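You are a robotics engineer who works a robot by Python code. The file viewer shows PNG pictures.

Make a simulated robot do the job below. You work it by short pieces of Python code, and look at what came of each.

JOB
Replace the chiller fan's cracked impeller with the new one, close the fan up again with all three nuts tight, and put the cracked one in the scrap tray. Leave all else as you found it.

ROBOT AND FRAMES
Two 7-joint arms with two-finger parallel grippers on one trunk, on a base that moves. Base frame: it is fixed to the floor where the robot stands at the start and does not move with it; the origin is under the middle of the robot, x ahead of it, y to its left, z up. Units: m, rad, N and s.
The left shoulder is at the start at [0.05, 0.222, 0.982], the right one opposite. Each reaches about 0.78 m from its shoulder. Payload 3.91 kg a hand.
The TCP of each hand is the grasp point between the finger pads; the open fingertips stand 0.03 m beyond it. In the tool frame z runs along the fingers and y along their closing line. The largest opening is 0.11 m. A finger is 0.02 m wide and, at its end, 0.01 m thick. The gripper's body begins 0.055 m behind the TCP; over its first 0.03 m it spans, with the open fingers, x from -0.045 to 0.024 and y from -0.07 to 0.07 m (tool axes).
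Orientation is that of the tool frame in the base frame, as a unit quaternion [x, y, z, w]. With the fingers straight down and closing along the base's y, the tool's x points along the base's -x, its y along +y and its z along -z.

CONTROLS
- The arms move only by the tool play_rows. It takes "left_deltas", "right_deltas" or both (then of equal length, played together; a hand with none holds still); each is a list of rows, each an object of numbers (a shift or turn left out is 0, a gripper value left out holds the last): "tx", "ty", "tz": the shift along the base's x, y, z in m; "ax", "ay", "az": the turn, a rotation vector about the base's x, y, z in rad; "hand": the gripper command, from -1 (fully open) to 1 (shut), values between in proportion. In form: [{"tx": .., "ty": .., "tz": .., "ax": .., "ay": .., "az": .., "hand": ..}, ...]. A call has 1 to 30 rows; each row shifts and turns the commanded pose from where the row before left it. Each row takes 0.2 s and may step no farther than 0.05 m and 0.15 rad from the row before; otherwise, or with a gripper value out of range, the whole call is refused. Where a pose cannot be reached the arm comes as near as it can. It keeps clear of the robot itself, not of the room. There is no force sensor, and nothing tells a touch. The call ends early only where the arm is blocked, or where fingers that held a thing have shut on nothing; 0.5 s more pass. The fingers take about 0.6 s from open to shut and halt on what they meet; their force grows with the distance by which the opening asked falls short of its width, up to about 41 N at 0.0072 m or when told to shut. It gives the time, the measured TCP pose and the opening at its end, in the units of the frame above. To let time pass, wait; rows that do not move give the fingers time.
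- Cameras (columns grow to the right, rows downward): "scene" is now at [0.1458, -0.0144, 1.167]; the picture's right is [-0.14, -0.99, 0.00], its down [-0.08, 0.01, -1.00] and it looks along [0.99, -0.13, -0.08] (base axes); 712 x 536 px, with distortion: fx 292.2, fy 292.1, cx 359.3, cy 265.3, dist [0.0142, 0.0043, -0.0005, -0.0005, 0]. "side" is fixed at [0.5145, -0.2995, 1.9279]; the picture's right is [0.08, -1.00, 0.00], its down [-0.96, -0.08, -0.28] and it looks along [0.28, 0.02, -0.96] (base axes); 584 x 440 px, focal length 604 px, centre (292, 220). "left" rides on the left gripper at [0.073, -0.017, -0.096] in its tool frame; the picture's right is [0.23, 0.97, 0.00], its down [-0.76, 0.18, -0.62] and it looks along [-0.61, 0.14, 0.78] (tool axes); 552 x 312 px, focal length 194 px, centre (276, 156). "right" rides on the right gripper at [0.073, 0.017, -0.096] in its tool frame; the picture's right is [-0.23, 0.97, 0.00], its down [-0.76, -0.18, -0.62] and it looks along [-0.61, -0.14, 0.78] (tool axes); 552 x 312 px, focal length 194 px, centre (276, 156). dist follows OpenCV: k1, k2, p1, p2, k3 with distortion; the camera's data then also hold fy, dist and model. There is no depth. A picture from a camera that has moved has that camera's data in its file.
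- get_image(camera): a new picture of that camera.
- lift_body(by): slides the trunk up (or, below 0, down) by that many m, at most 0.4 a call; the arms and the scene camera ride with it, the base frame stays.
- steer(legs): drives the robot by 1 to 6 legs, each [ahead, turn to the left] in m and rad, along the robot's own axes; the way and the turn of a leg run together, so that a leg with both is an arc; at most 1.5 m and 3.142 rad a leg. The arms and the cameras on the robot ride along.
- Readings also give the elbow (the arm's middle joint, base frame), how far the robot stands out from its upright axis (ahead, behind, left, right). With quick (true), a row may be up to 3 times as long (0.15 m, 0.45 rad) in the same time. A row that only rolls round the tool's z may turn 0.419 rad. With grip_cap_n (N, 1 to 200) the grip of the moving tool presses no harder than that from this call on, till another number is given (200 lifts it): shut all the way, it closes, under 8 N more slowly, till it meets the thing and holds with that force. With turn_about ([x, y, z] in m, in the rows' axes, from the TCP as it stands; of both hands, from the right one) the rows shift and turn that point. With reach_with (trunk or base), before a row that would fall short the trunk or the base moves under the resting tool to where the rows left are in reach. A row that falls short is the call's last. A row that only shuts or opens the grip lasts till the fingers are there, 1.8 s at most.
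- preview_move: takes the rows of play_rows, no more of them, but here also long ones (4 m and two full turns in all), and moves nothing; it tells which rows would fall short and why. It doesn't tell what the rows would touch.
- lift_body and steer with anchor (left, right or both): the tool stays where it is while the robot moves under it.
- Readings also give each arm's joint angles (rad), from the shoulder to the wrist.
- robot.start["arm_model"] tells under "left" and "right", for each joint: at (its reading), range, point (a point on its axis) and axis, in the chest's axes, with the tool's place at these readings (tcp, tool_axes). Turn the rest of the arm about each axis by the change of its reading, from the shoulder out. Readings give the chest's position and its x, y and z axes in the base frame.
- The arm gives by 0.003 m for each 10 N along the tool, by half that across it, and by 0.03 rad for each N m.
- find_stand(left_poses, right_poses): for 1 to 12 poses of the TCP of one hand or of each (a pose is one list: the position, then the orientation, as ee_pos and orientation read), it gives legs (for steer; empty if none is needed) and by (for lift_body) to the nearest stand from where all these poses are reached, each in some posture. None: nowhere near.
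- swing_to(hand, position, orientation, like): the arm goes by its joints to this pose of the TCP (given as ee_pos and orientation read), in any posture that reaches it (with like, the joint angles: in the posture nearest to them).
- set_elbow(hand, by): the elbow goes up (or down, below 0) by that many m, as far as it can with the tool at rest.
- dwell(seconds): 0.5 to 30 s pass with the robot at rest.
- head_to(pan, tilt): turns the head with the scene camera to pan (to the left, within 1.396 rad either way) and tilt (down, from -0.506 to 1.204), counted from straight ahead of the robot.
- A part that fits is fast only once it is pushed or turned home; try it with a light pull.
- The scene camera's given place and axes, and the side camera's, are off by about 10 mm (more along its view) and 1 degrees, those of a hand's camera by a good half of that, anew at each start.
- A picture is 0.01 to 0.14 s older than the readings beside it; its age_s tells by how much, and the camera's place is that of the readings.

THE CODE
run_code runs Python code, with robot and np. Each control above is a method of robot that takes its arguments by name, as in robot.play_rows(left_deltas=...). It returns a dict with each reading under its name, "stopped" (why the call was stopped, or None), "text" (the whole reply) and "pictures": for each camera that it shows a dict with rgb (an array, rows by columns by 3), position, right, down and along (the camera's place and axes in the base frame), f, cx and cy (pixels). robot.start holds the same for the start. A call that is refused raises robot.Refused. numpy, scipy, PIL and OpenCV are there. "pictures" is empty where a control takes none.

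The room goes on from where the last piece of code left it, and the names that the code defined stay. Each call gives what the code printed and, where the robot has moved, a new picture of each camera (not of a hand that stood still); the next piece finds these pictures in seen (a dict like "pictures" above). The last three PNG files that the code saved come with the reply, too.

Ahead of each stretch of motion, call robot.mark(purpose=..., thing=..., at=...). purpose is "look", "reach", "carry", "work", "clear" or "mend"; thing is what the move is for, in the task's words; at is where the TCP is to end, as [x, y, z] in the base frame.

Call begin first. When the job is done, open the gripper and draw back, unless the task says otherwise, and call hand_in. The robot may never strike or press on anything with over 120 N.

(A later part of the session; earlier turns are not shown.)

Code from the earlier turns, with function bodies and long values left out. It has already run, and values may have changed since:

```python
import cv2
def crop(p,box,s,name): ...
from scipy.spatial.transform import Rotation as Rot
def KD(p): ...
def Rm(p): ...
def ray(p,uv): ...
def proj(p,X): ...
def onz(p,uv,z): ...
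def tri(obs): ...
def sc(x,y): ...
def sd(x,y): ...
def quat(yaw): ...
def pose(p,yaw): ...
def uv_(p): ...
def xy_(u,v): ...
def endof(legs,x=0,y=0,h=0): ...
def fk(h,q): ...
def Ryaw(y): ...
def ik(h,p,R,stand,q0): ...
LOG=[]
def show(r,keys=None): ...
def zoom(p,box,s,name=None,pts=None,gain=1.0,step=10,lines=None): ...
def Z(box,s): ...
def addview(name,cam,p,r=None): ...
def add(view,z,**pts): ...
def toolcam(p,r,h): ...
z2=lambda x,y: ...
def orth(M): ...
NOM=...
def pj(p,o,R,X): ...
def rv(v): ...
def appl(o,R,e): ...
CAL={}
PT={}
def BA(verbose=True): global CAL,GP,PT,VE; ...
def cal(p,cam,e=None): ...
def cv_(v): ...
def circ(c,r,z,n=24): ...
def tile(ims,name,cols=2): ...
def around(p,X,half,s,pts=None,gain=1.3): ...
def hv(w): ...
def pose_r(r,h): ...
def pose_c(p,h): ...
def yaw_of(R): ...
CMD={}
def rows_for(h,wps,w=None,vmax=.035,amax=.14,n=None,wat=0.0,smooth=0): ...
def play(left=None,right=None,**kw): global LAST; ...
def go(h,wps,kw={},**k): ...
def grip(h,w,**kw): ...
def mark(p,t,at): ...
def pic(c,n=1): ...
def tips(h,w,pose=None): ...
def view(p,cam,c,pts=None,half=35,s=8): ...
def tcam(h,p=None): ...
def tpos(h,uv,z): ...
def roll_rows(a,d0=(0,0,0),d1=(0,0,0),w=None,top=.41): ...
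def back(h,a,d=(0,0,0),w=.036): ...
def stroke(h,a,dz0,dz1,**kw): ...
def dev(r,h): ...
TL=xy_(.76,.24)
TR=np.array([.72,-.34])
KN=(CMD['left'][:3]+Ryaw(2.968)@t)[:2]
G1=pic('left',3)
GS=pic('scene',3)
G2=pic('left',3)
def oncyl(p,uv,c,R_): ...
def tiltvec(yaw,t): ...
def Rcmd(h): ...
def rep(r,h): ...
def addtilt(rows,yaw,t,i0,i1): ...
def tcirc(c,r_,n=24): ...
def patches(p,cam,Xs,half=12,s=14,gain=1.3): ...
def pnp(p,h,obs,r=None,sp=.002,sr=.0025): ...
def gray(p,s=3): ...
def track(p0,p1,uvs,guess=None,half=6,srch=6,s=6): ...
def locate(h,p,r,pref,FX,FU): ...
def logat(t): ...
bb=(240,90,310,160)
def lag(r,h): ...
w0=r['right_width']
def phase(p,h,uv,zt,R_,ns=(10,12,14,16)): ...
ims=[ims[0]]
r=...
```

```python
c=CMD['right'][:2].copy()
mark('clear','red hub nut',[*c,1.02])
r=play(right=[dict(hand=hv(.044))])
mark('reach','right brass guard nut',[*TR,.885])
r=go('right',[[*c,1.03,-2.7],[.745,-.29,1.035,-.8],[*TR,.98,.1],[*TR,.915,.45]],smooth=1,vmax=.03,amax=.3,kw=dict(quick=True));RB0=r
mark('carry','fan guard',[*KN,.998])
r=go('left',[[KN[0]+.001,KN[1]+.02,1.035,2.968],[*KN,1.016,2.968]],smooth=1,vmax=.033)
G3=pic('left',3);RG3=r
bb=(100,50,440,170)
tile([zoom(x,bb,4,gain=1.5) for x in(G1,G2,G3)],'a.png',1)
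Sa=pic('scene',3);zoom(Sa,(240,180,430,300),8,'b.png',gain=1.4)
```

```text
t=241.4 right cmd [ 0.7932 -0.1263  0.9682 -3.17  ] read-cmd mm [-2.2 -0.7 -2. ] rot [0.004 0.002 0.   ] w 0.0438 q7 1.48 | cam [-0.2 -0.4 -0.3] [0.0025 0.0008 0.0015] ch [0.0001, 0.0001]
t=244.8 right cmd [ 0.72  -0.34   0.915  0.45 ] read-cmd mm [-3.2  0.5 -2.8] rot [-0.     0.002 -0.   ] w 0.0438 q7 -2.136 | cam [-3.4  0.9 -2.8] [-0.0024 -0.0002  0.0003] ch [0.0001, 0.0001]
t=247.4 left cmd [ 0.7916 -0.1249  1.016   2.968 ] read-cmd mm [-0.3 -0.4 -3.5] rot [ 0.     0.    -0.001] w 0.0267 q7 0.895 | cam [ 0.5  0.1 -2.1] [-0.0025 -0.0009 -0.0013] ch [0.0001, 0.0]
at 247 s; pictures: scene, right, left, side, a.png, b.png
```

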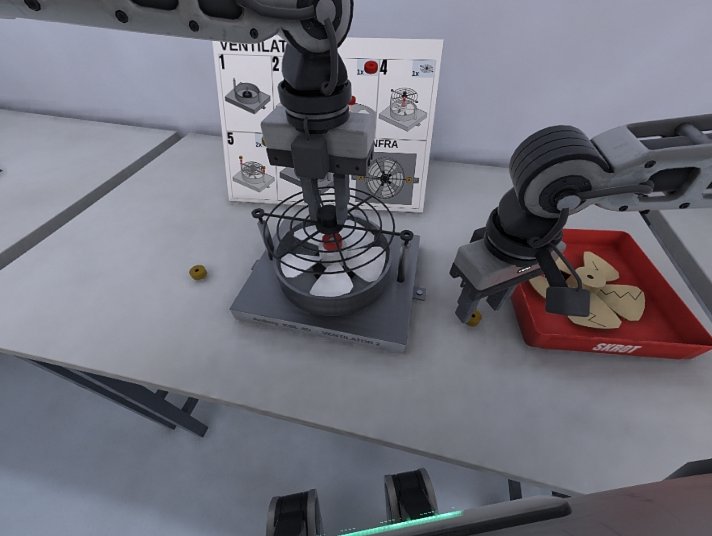

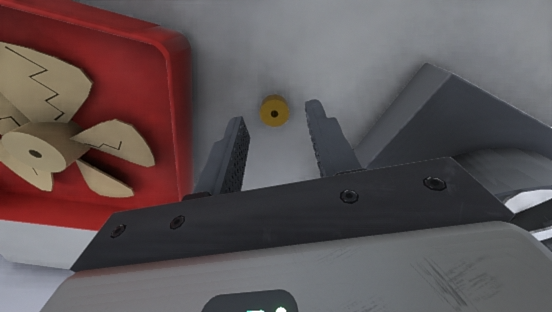

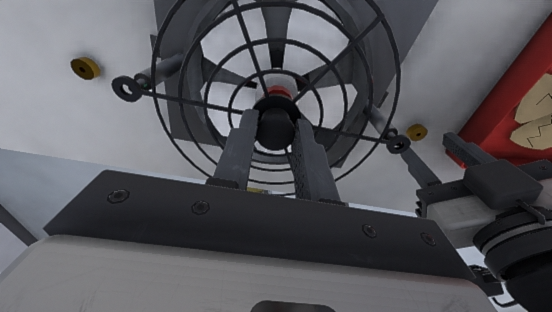

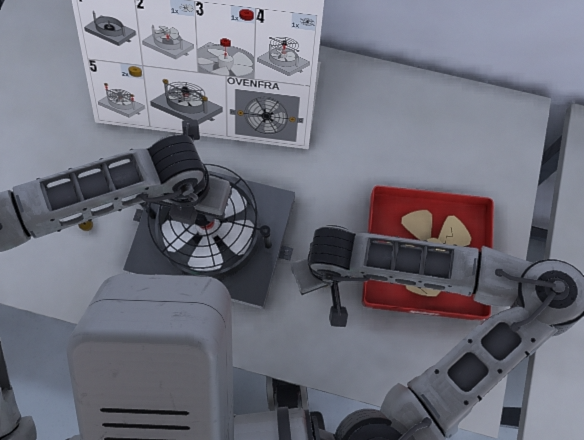

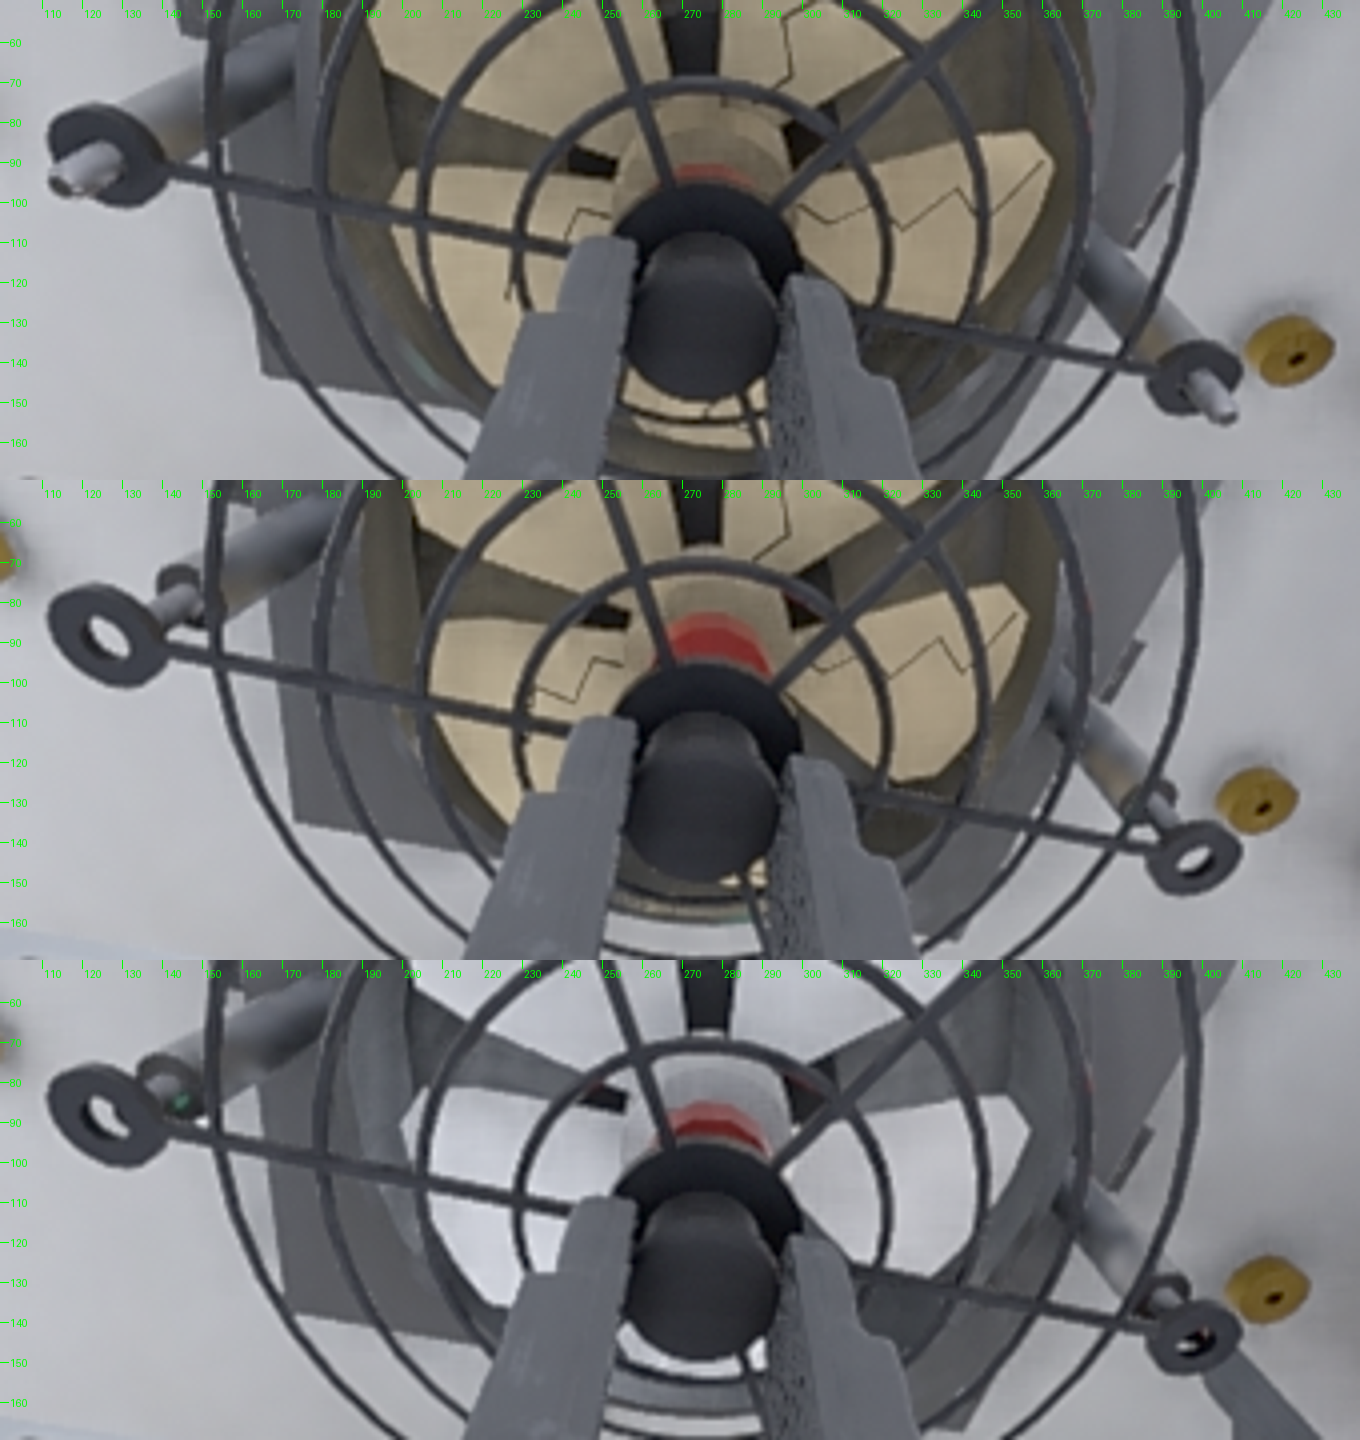

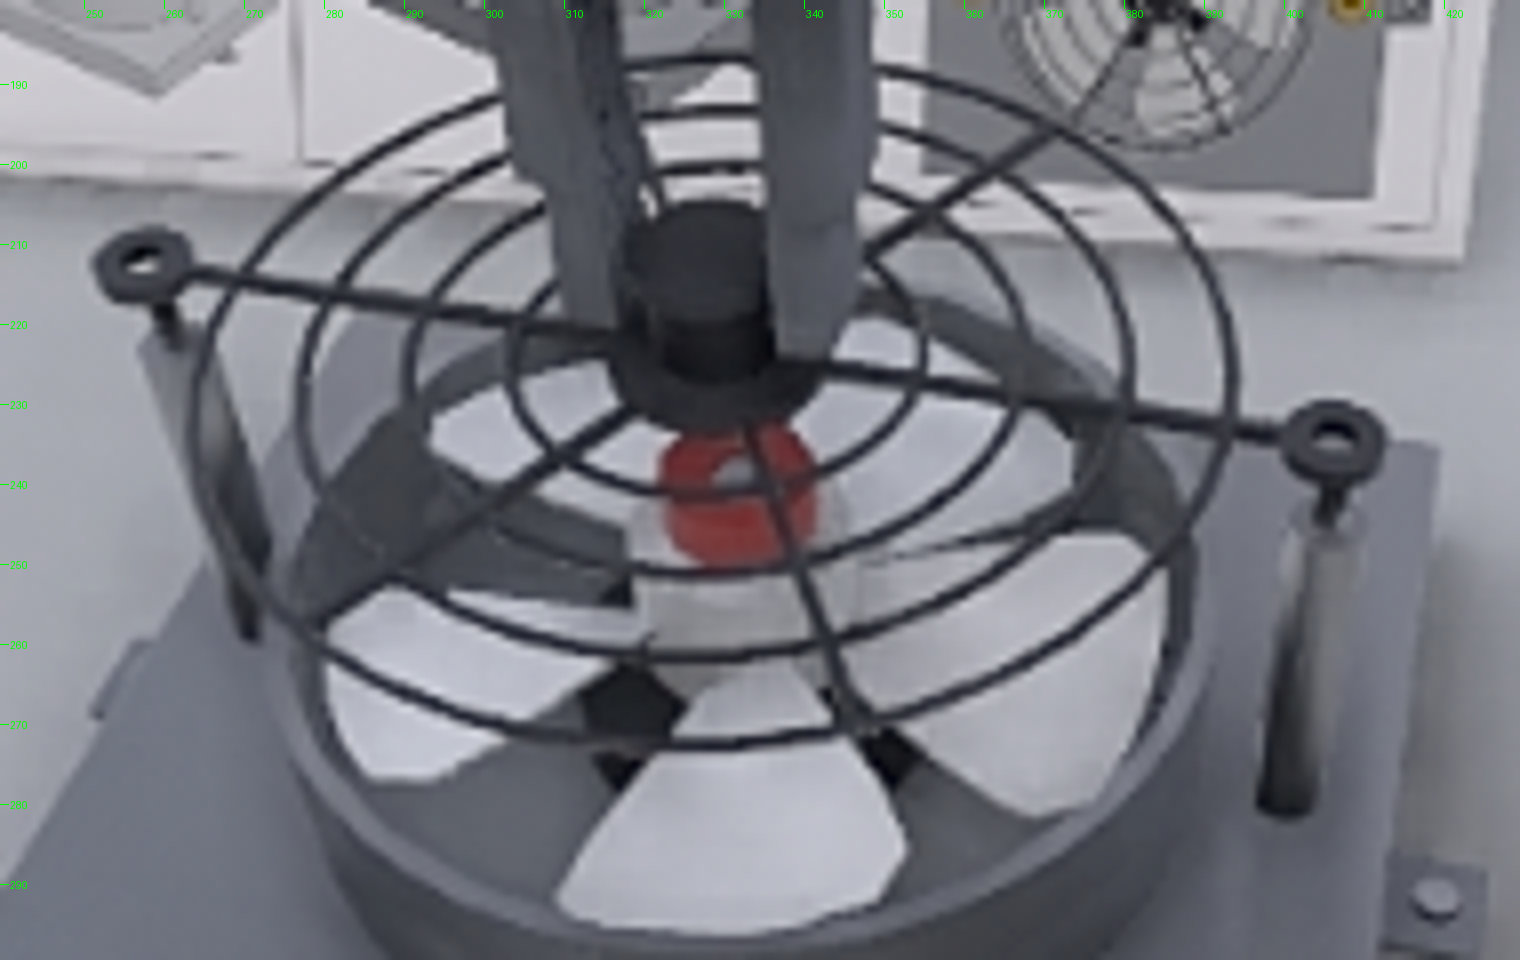

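```python
qg=cal(G1,'left')
zoom(G1,(0,0,552,220),3,'a.png',gain=1.3)
FUG=[(164.6,142.9),(423.7,138.9)];ZG=[.8778,.863]
g=proj(qg,[[.7893,.1088,.863]]);print(g)
u=track(G3,G1,[(81.5,68.5)],[g]);print(u)
zoom(G3,(60,45,110,95),10,'b.png',[(81.5,68.5)],1.3)
FUG+=[tuple(u[0])];ZG+=[.863]
FXG=[onz(qg,uv,z) for uv,z in zip(FUG,ZG)]
t1,R1_=pose_c(G1,'left')
EY=[tpos('left',(125.5,88.5),.038),tpos('left',(398.3,144.2),.038)];print(EY)
def eyes(p,r):
    t,R=locate('left',p,r,G1,FXG,FUG);e=np.array([(t+R@x)-(t1+R1_@x) for x in EY]);print(e*1e3);return e
eyes(G2,None);e=eyes(G3,RG3)
```

```text
[71.6167 73.1716]
[array([69.2834, 72.0049])]
[array([ 0.001 , -0.1075,  0.038 ]), array([0.0017, 0.1052, 0.038 ])]
  weak 0 0.672707200050354
  res [ 8.3 -9.7 -0.9  3.6 -6.   5.1  0.3 -1.5 -1.1  0.7 -2.5 -1.7]
[[ 1.1756 -1.3774 20.1283]
 [ 0.6966 -1.2938 19.6385]]
  weak 0 0.8101910948753357
  res [ 4.7 -4.2 -0.6  1.7 -3.3  2.1  0.2 -0.8 -0.1  0.7 -1.3 -1.1]
[[ 0.5505 -0.8234 14.8764]
 [ 0.485  -0.8127 13.9727]]
at 247 s; pictures: a.png, b.png
```

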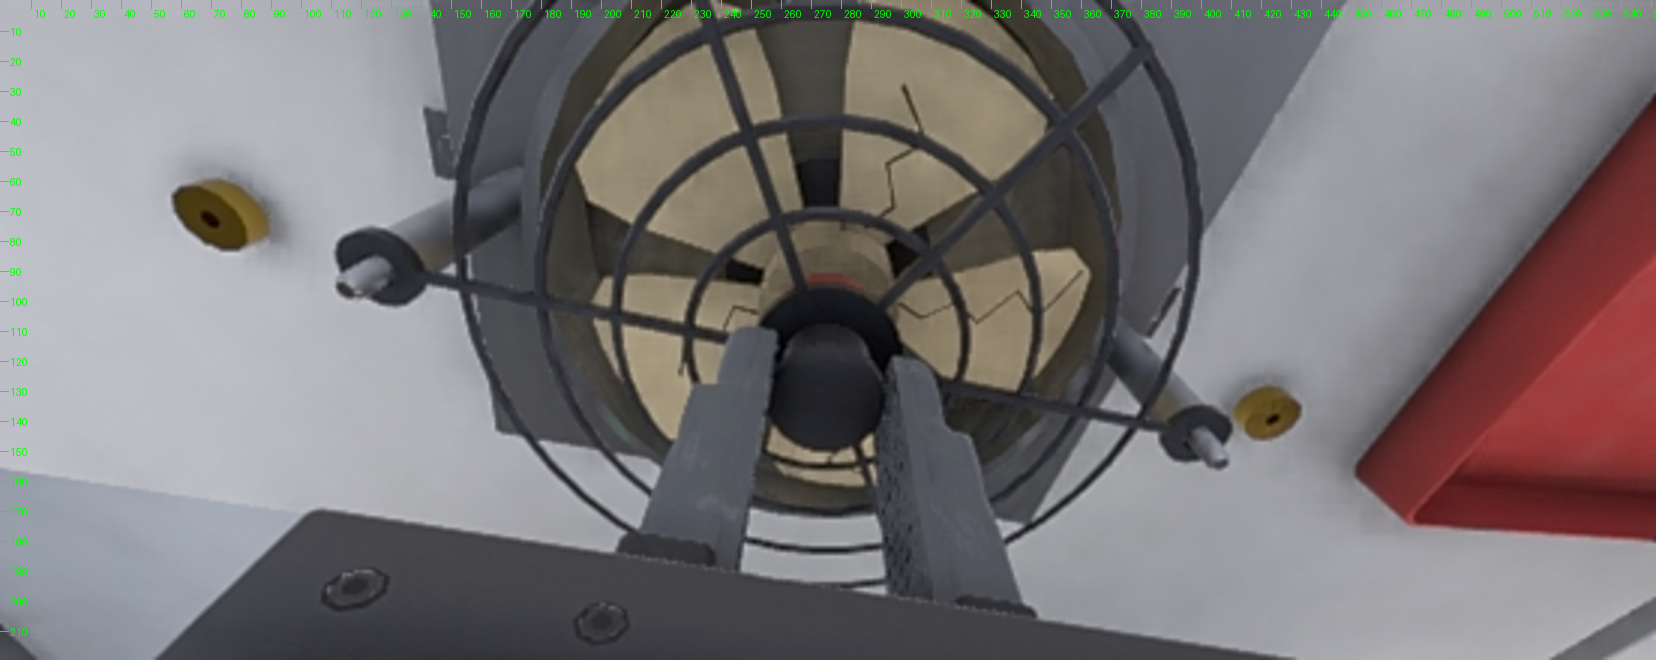

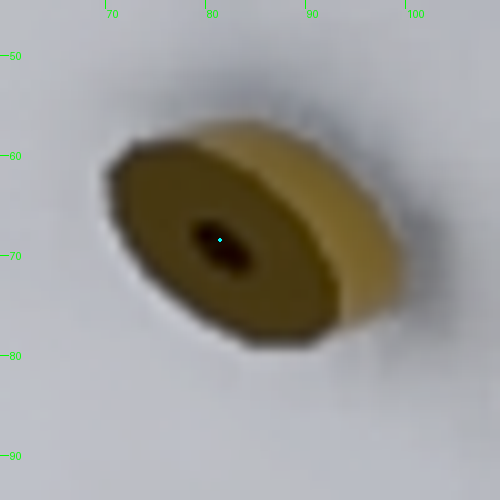

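```python
def locate(h,p,r,pref,FX,FU,half=4):
    g=np.array(FU)+proj(cal(p,h),FX)-proj(cal(pref,h),FX)
    U=track(pref,p,FU,g,half=half,srch=4);return pnp(p,h,list(zip(FX,U)),r)
e=eyes(G3,RG3);m=e.mean(0)
assert np.abs(e[:,:2]).max()<.003
r=play(left=[dict(tx=float(-m[0]),ty=float(-m[1]),tz=-.001),dict(tz=-.002),dict(tz=-.002),dict(tz=-.002)])
G4=pic('left',2);e=eyes(G4,r)
tile([zoom(x,bb,4,gain=1.5) for x in(G1,G4)],'a.png',1)
Sa=pic('scene',3);zoom(Sa,(240,180,430,300),8,'b.png',gain=1.4)
```

```text
weak 0 0.8840452432632446
  res [ 2.  -6.6  0.4  2.2 -2.1  3.6  0.6  0.1 -0.2 -0.8 -1.  -0.7]
[[ 1.2822  0.8864 14.1674]
 [ 1.4162  0.8628 14.1153]]
t=248.6 left cmd [ 0.7902 -0.1258  1.009   2.968 ] read-cmd mm [-1.1 -0.1  2.5] rot [-0.002  0.    -0.001] w 0.0267 q7 0.904 | cam [-0.6 -1.1  0. ] [-0.0035 -0.0015 -0.0029] ch [0.0001, 0.0]
  res [ 0.2 -1.   0.   0.4 -0.2  0.4  0.6  0.1 -0.3 -0.2 -0.2 -0.4]
[[-1.1032 -0.5176 11.0972]
 [-0.9618 -0.5423 11.1169]]
at 249 s; pictures: scene, left, side, a.png, b.png
```

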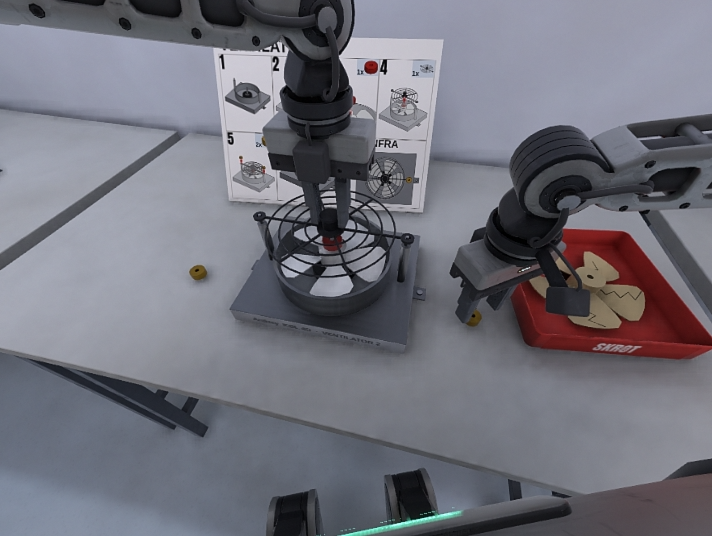

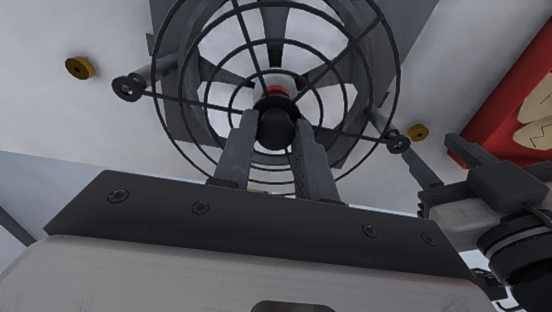

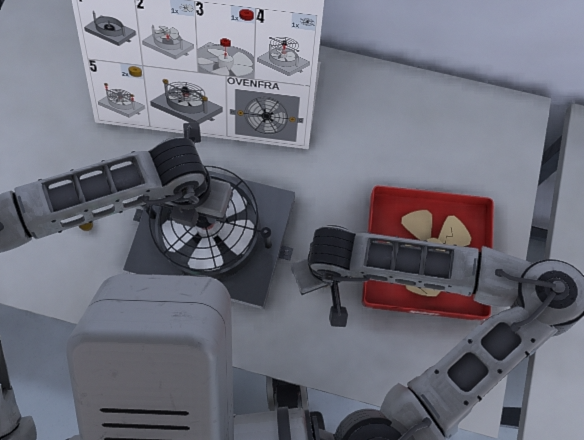

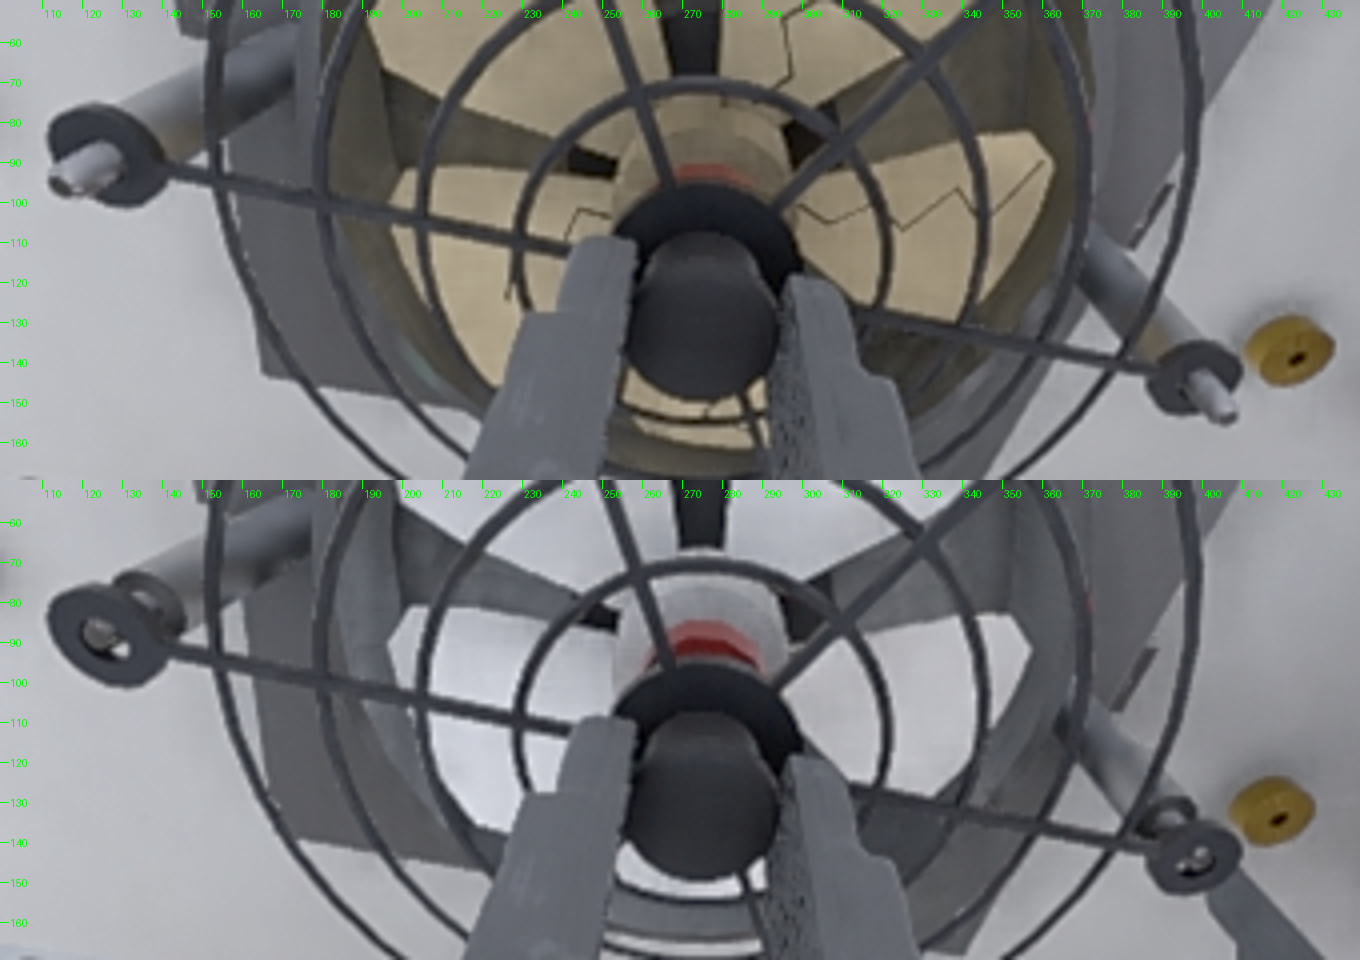

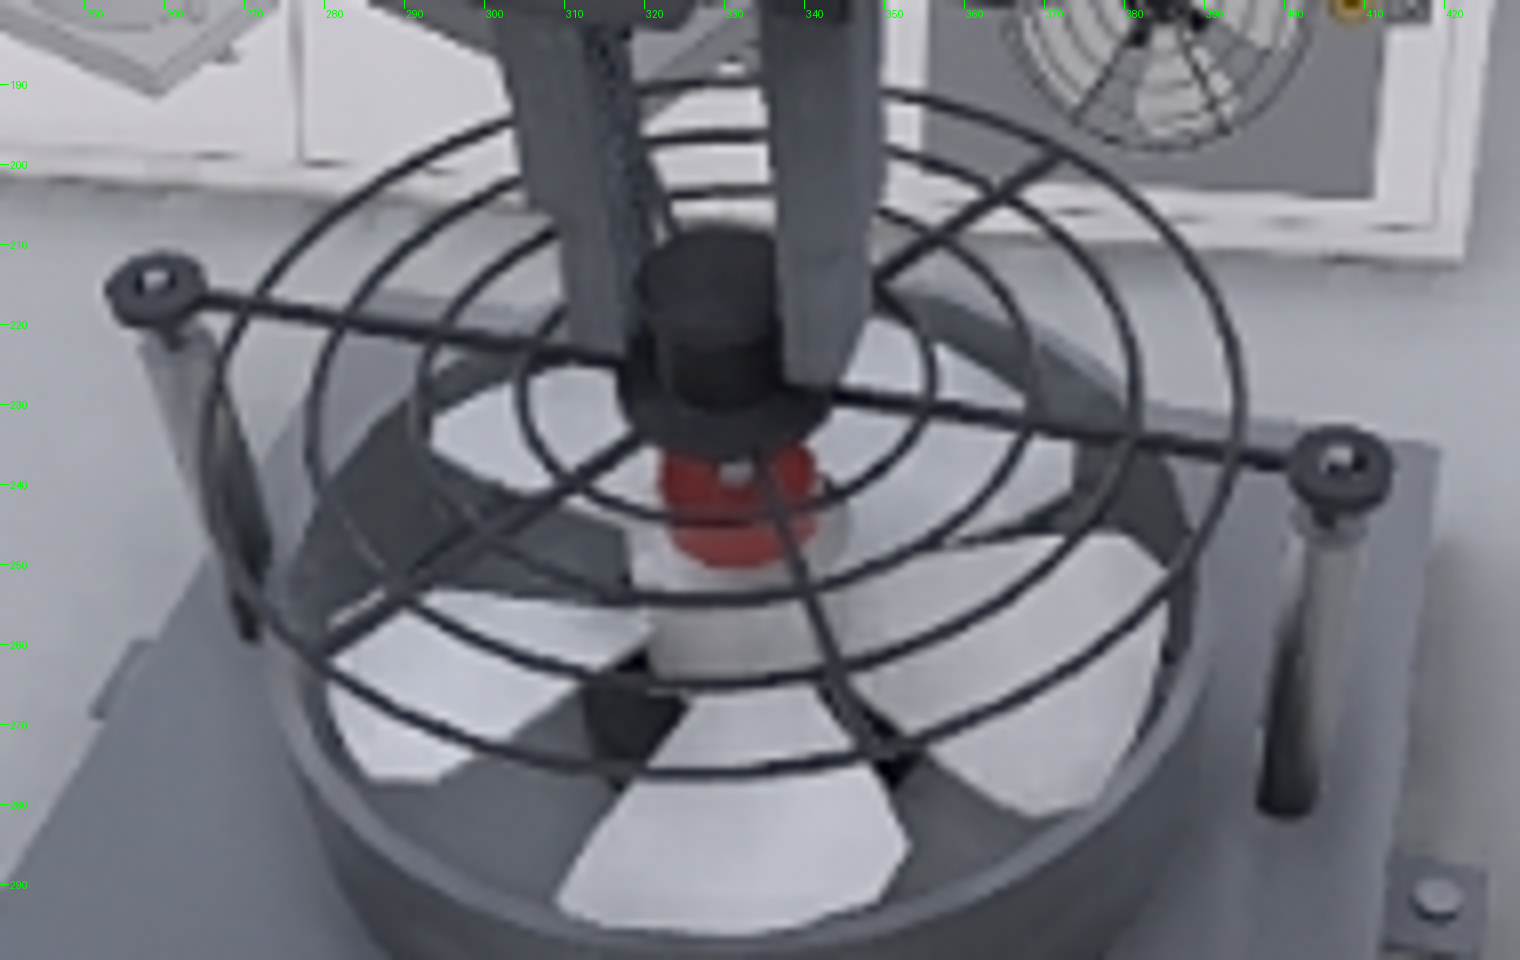

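```python
r=play(left=[dict(tx=.001,ty=.0004,tz=-.002),dict(tz=-.003),dict(tz=-.003),dict(tz=-.0025),dict(tz=-.0015)])
G5=pic('left',2);e=eyes(G5,r)
tile([zoom(x,bb,4,gain=1.5) for x in(G1,G5)],'a.png',1)
Sa=pic('scene',3);tile([zoom(x,(240,195,430,265),7,gain=1.4) for x in(GS,Sa)],'b.png',1)
Ra=pic('right',3);zoom(Ra,(245,85,305,145),10,'c.png',gain=1.2)
```

```text
t=249.9 left cmd [ 0.7912 -0.1254  0.997   2.968 ] read-cmd mm [-0.1 -0.   1.7] rot [-0.002 -0.002 -0.003] w 0.0267 q7 0.901 | cam [0.3 0.7 1. ] [-0.003  -0.0015 -0.002 ] ch [-0.0005, -0.0002]
  res [-0.3  0.   0.1  0.1  0.2 -0.1  0.   0.1  0.2 -0.2  0.1 -0.1]
[[-0.3349  0.7605  0.0527]
 [-0.1713  0.7317  0.0178]]
at 250 s; pictures: scene, left, side, a.png, b.png, c.png
```

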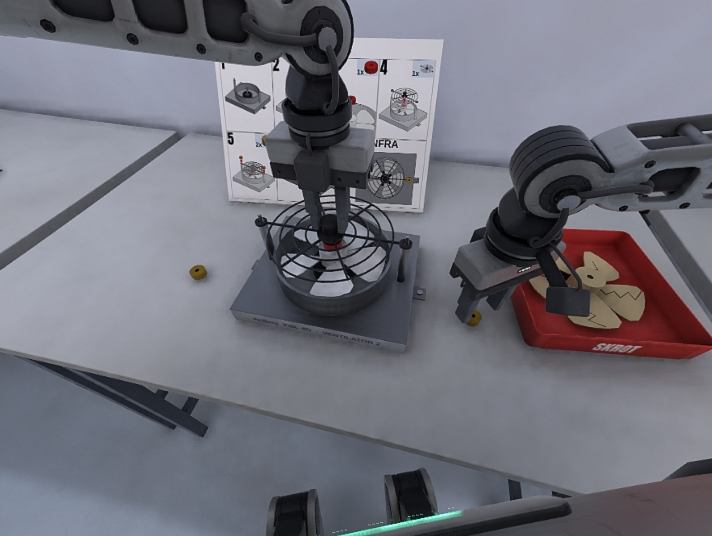

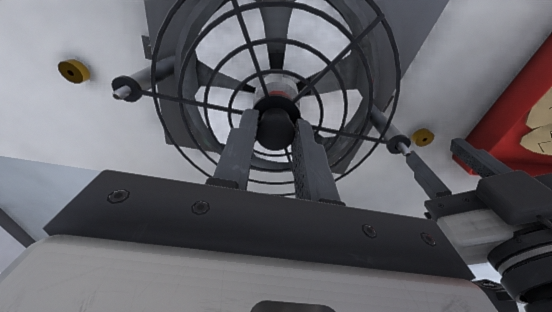

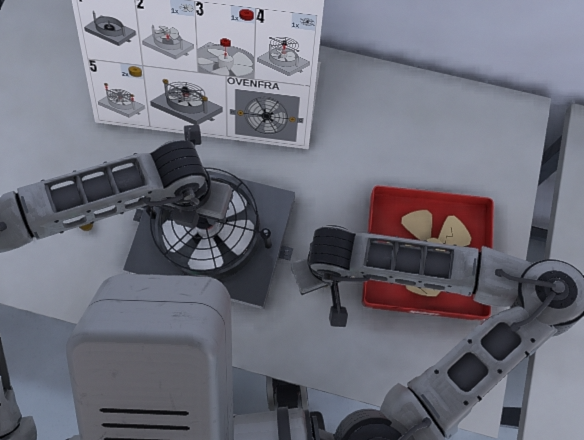

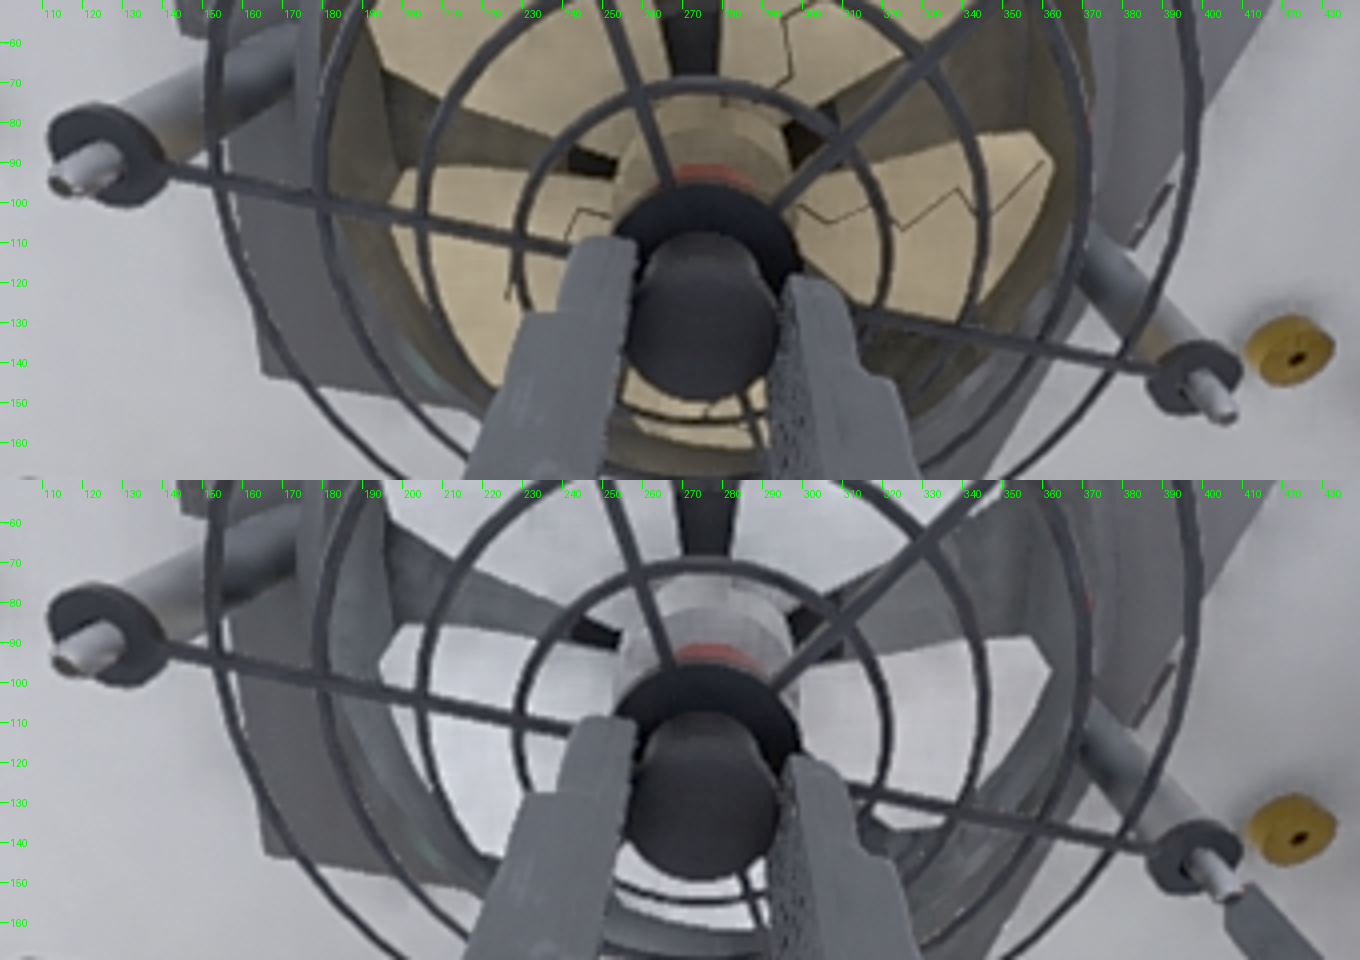

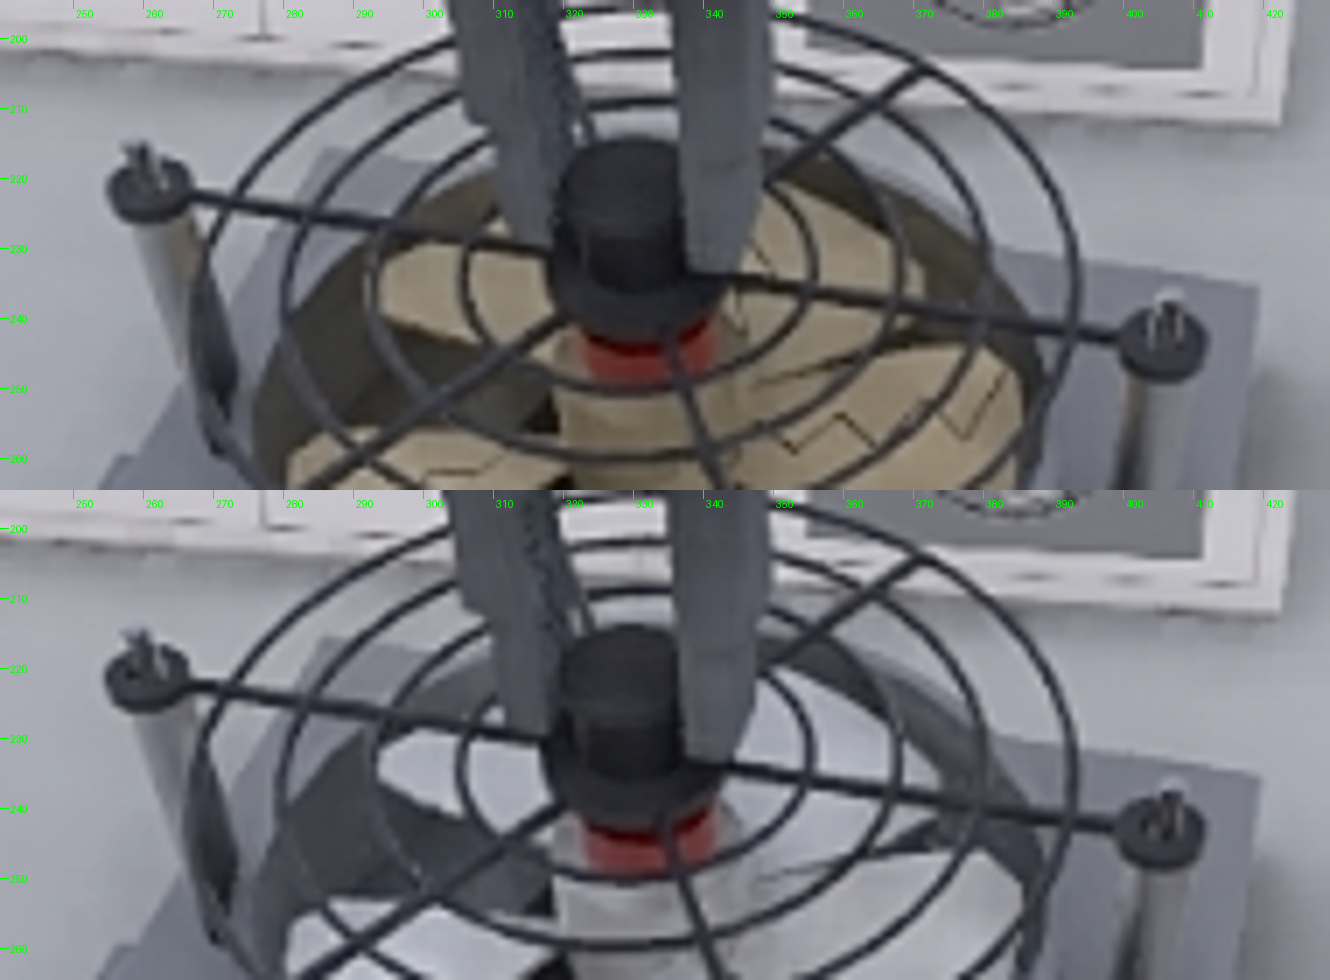

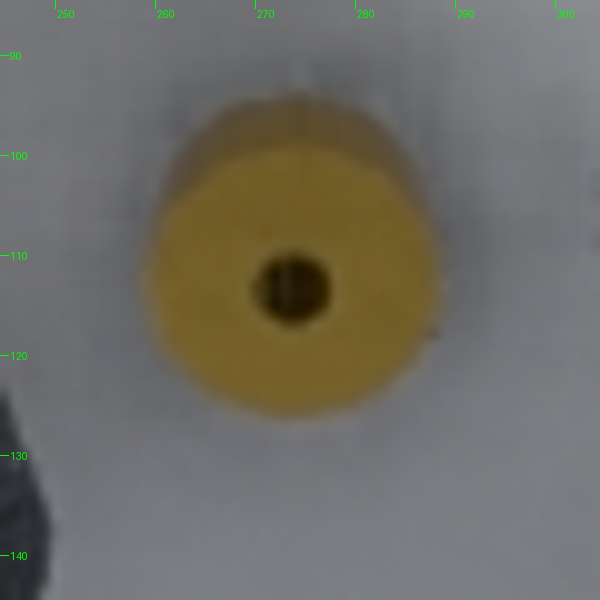

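```python
c=CMD['left'][:2].copy()
mark('clear','fan guard',[*c,1.035])
r=play(left=[dict(hand=hv(.042))])
mark('reach','left brass guard nut',[*TL,.884])
r=go('left',[[*c,1.037,2.968],[.79,.07,1.037,3.6],[*TL,.98,3.95],[*TL,.915,4.1]],smooth=1,vmax=.033);LB0=r
t=tpos('right',(273.8,113.4),.9125-.863);print(t)
c=(CMD['right'][:3]+Ryaw(.45)@t*.8)[:2]
mark('reach','right brass guard nut',[*c,.884])
r=go('right',[[*c,.886,.45]],vmax=.015);K0=pic('right',2)
r=grip('right',0);K1=pic('right',3);zg=CMD['right'][2]+dev(r,'right')[2]/1e3;print(zg)
tg=np.array([.7742,-.2328])
mark('carry','right brass guard nut',[*tg,.997])
r=go('right',[[*c,.97,.5],[.735,-.31,1.035,.75],[*tg,1.04,1.05],[*tg,1.0125,1.12]],smooth=1,vmax=.028)
M2=pic('right',3);RM2=r
tile([zoom(x,(235,85,315,165),7,gain=1.3) for x in(K0,K1,M2)],'a.png',3)
q=cal(M2,'right')
vis=[k for k in PT if k not in('nutL','nutR','knob','new','FLb','FRb') and (0<proj(q,PT[k])[0]<552) and (0<proj(q,PT[k])[1]<230)];print(vis)
tile(patches(M2,'right',[PT[k] for k in vis]),'b.png',4)
```

```text
t=250.5 left cmd [ 0.7912 -0.1254  0.997   2.968 ] read-cmd mm [-0.5  2.  -0.2] rot [-0.002  0.    -0.001] w 0.0416 q7 0.902 | cam [ 0.2  0.  -0.3] [-0.0032  0.0022 -0.0023] ch [0.0, 0.0]
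t=253.6 left cmd [0.7895 0.1088 0.915  4.1   ] read-cmd mm [-1.9 -0.2 -1.3] rot [-0.004 -0.    -0.001] w 0.0416 q7 1.593 | cam [-2.4  0.2 -1. ] [-0.0053  0.0026  0.0003] ch [-0.0001, 0.0]
[-0.0034 -0.0021  0.0495]
t=254.6 right cmd [ 0.7232 -0.3403  0.886   0.45  ] read-cmd mm [-2.6 -1.6 -2.6] rot [-0.004  0.001 -0.002] w 0.0438 q7 -2.143 | cam [-2.  -1.3 -1.6] [-0.0013  0.0005 -0.0019] ch [0.0, -0.0001]
t=255.6 right cmd [ 0.7232 -0.3403  0.886   0.45  ] read-cmd mm [-2.6 -1.7 -2.4] rot [-0.004  0.001 -0.002] w 0.0238 q7 -2.143 | cam [-2.  -1.5 -1.4] [-0.0012  0.0006 -0.0024] ch [0.0, 0.0]
0.8841177537229697
t=258.2 right cmd [ 0.7742 -0.2328  1.0125  1.12  ] read-cmd mm [-2.6 -0.7 -2.1] rot [-0.001  0.002  0.003] w 0.0238 q7 -2.784 | cam [-3.3 -0.6 -0.6] [0.0035 0.0014 0.003 ] ch [0.0001, 0.0]
['BL', 'BR', 'FL', 'cBR', 'gBL', 'gBR', 'gTR', 'oL', 'oR']
at 258 s; pictures: scene, right, left, side, a.png, b.png
```

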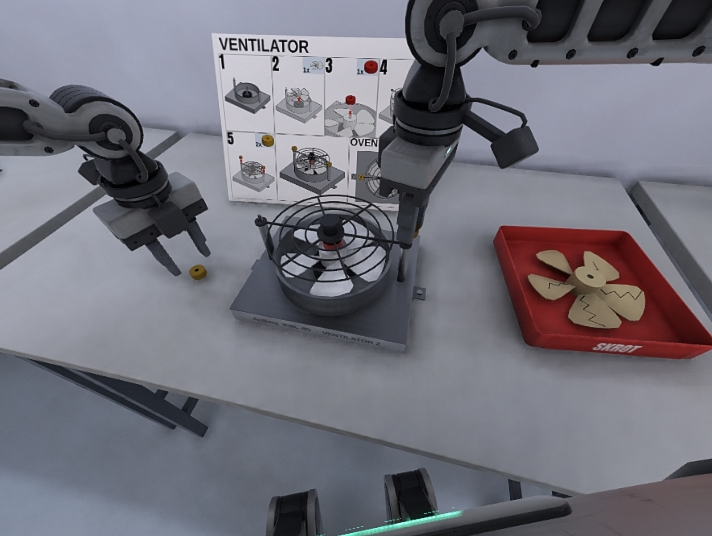

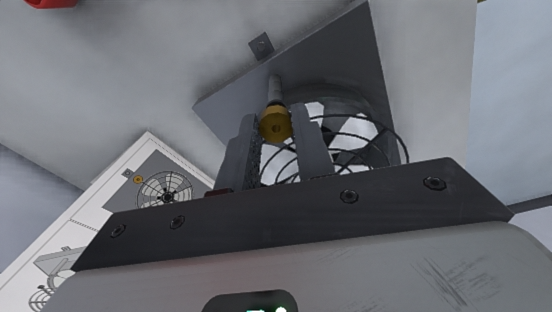

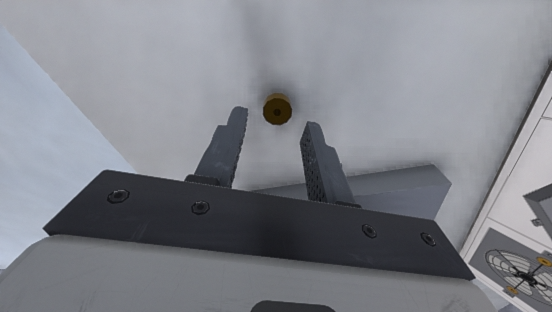

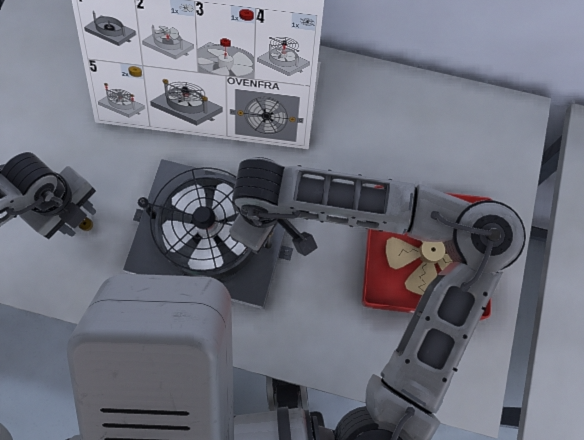

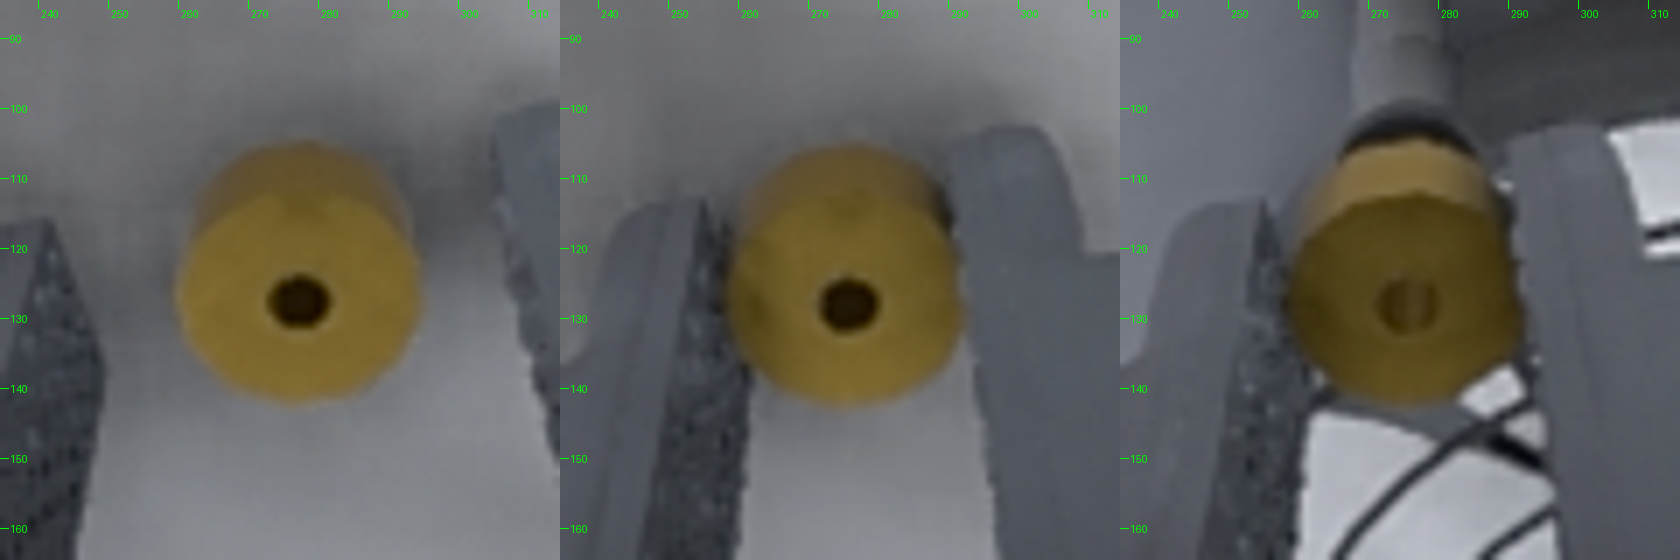

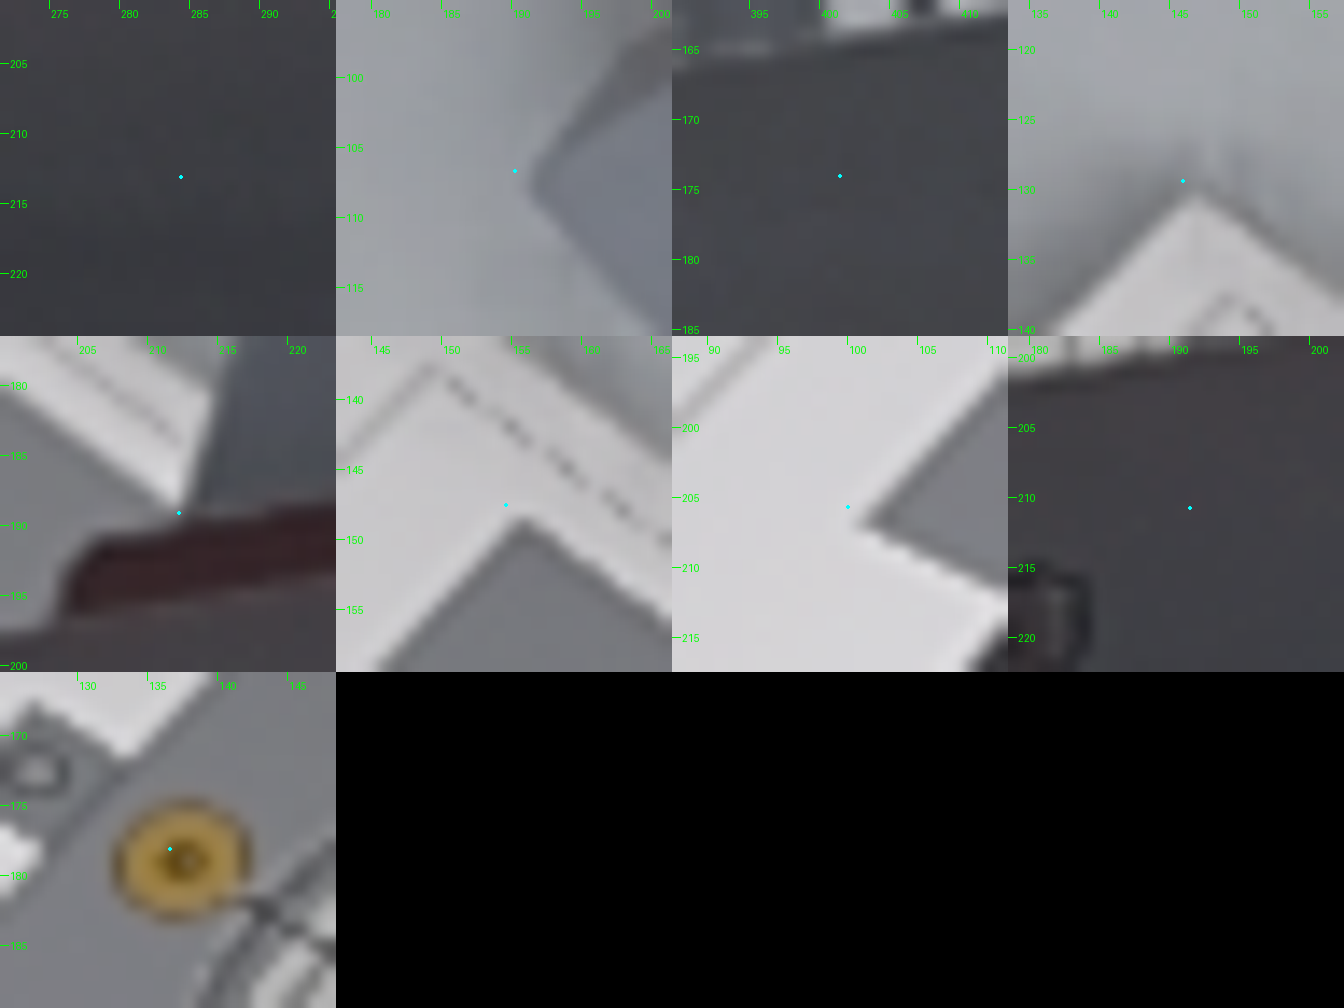

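```python
def posed(p,h,t,R):
    oc,Rc=appl(*NOM[h],CAL[h]);Rw=R@Rc;q=dict(p);q.update(position=t+R@oc,right=Rw[:,0],down=Rw[:,1],along=Rw[:,2],cx=275.5,cy=155.5);return q
FXM=[PT[k] for k in['BR','cBR','gBR','gTR','oR']];FUM=[(190.9,107.8),(147.0,130.2),(155.8,148.3),(100.7,207.0),(137.6,179.0)]
t,R=pnp(M2,'right',list(zip(FXM,FUM)),RM2)
for uv in[(248,44),(265,32)]: FXM.append(onz(posed(M2,'right',t,R),uv,.853));FUM.append(uv)
def hole(p,uv0=(275.4,128.5),rad=6):
    g=p['rgb'].astype(float)[...,0];c=np.array(uv0,float);yy,xx=np.mgrid[:g.shape[0],:g.shape[1]]
    for _ in range(4):
        d=np.hypot(xx-c[0],yy-c[1]);bg=np.median(g[(d>rad)&(d<rad+2)]);lo=g[d<rad].min()
        w=np.clip((bg-g-.25*(bg-lo))/(.4*(bg-lo)),0,1)*(d<rad+.5);c=np.array([(w*xx).sum(),(w*yy).sum()])/w.sum()
    return c
for tt,zt_ in [(90.6,.0195),(98.8,.0195),(99.5,.0195)]:
    r_=logat(tt);p=r_['pictures']['right'];uv=hole(p);t,R=locate('right',p,r_,M2,FXM,FUM);print(tt,uv,t,t+R@tpos('right',uv,zt_))
uv=hole(K1);NTt=tpos('right',uv,.0208);print(uv,NTt)
t,R=pnp(M2,'right',list(zip(FXM,FUM)),RM2);print(t,t+R@NTt,PT['nutR'])
```

```text
res [ 0.8 -0.3 -0.3  0.3 -0.8  0.5  0.5 -0.6 -0.5  0.2  0.1 -0.5 -0.2 -0.1 -0.2 -0.3]
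  weak 4 0.8776402473449707
  res [ 0.9  0.6 -1.3 -0.9 -1.1 -0.  -0.  -1.3 -1.2 -0.1  0.9  0.7  1.   0.5 -0.6 -0.5  0.2  0.4  0.2 -4.2]
90.6 [275.3505 128.2759] [ 0.7726 -0.2336  0.996 ] [ 0.7727 -0.2333  0.9765]
  weak 4 0.888361930847168
  res [ 0.4  0.  -0.2 -0.3 -0.5  0.7  0.7 -0.4 -0.4  0.4 -0.4 -0.2  0.2 -0.1 -0.2 -0.  -0.3 -0.3  0.   0.4]
98.8 [275.7311 129.7539] [ 0.7726 -0.2331  0.9985] [ 0.7733 -0.2319  0.979 ]
  res [ 1.  -0.  -0.8 -0.  -0.3  0.7  0.7 -0.6 -0.4  0.2 -0.4  0.1  0.1 -0.3  0.  -0.3 -0.5 -0.3 -0.   0.2]
99.5 [275.7956 129.7769] [ 0.7726 -0.2329  1.0042] [ 0.7733 -0.2317  0.9846]
[275.7619 128.1113] [-0.0009  0.0001  0.0208]
  res [ 0.8 -0.3 -0.3  0.3 -0.8  0.5  0.5 -0.6 -0.5  0.2  0.  -0.   0.  -0.   0.1 -0.5 -0.2 -0.1 -0.2 -0.3]
[ 0.7714 -0.2344  1.0107] [ 0.7717 -0.2335  0.9899] [ 0.7733 -0.2327  0.9725]
at 258 s; pictures: none, as the robot has not moved
```

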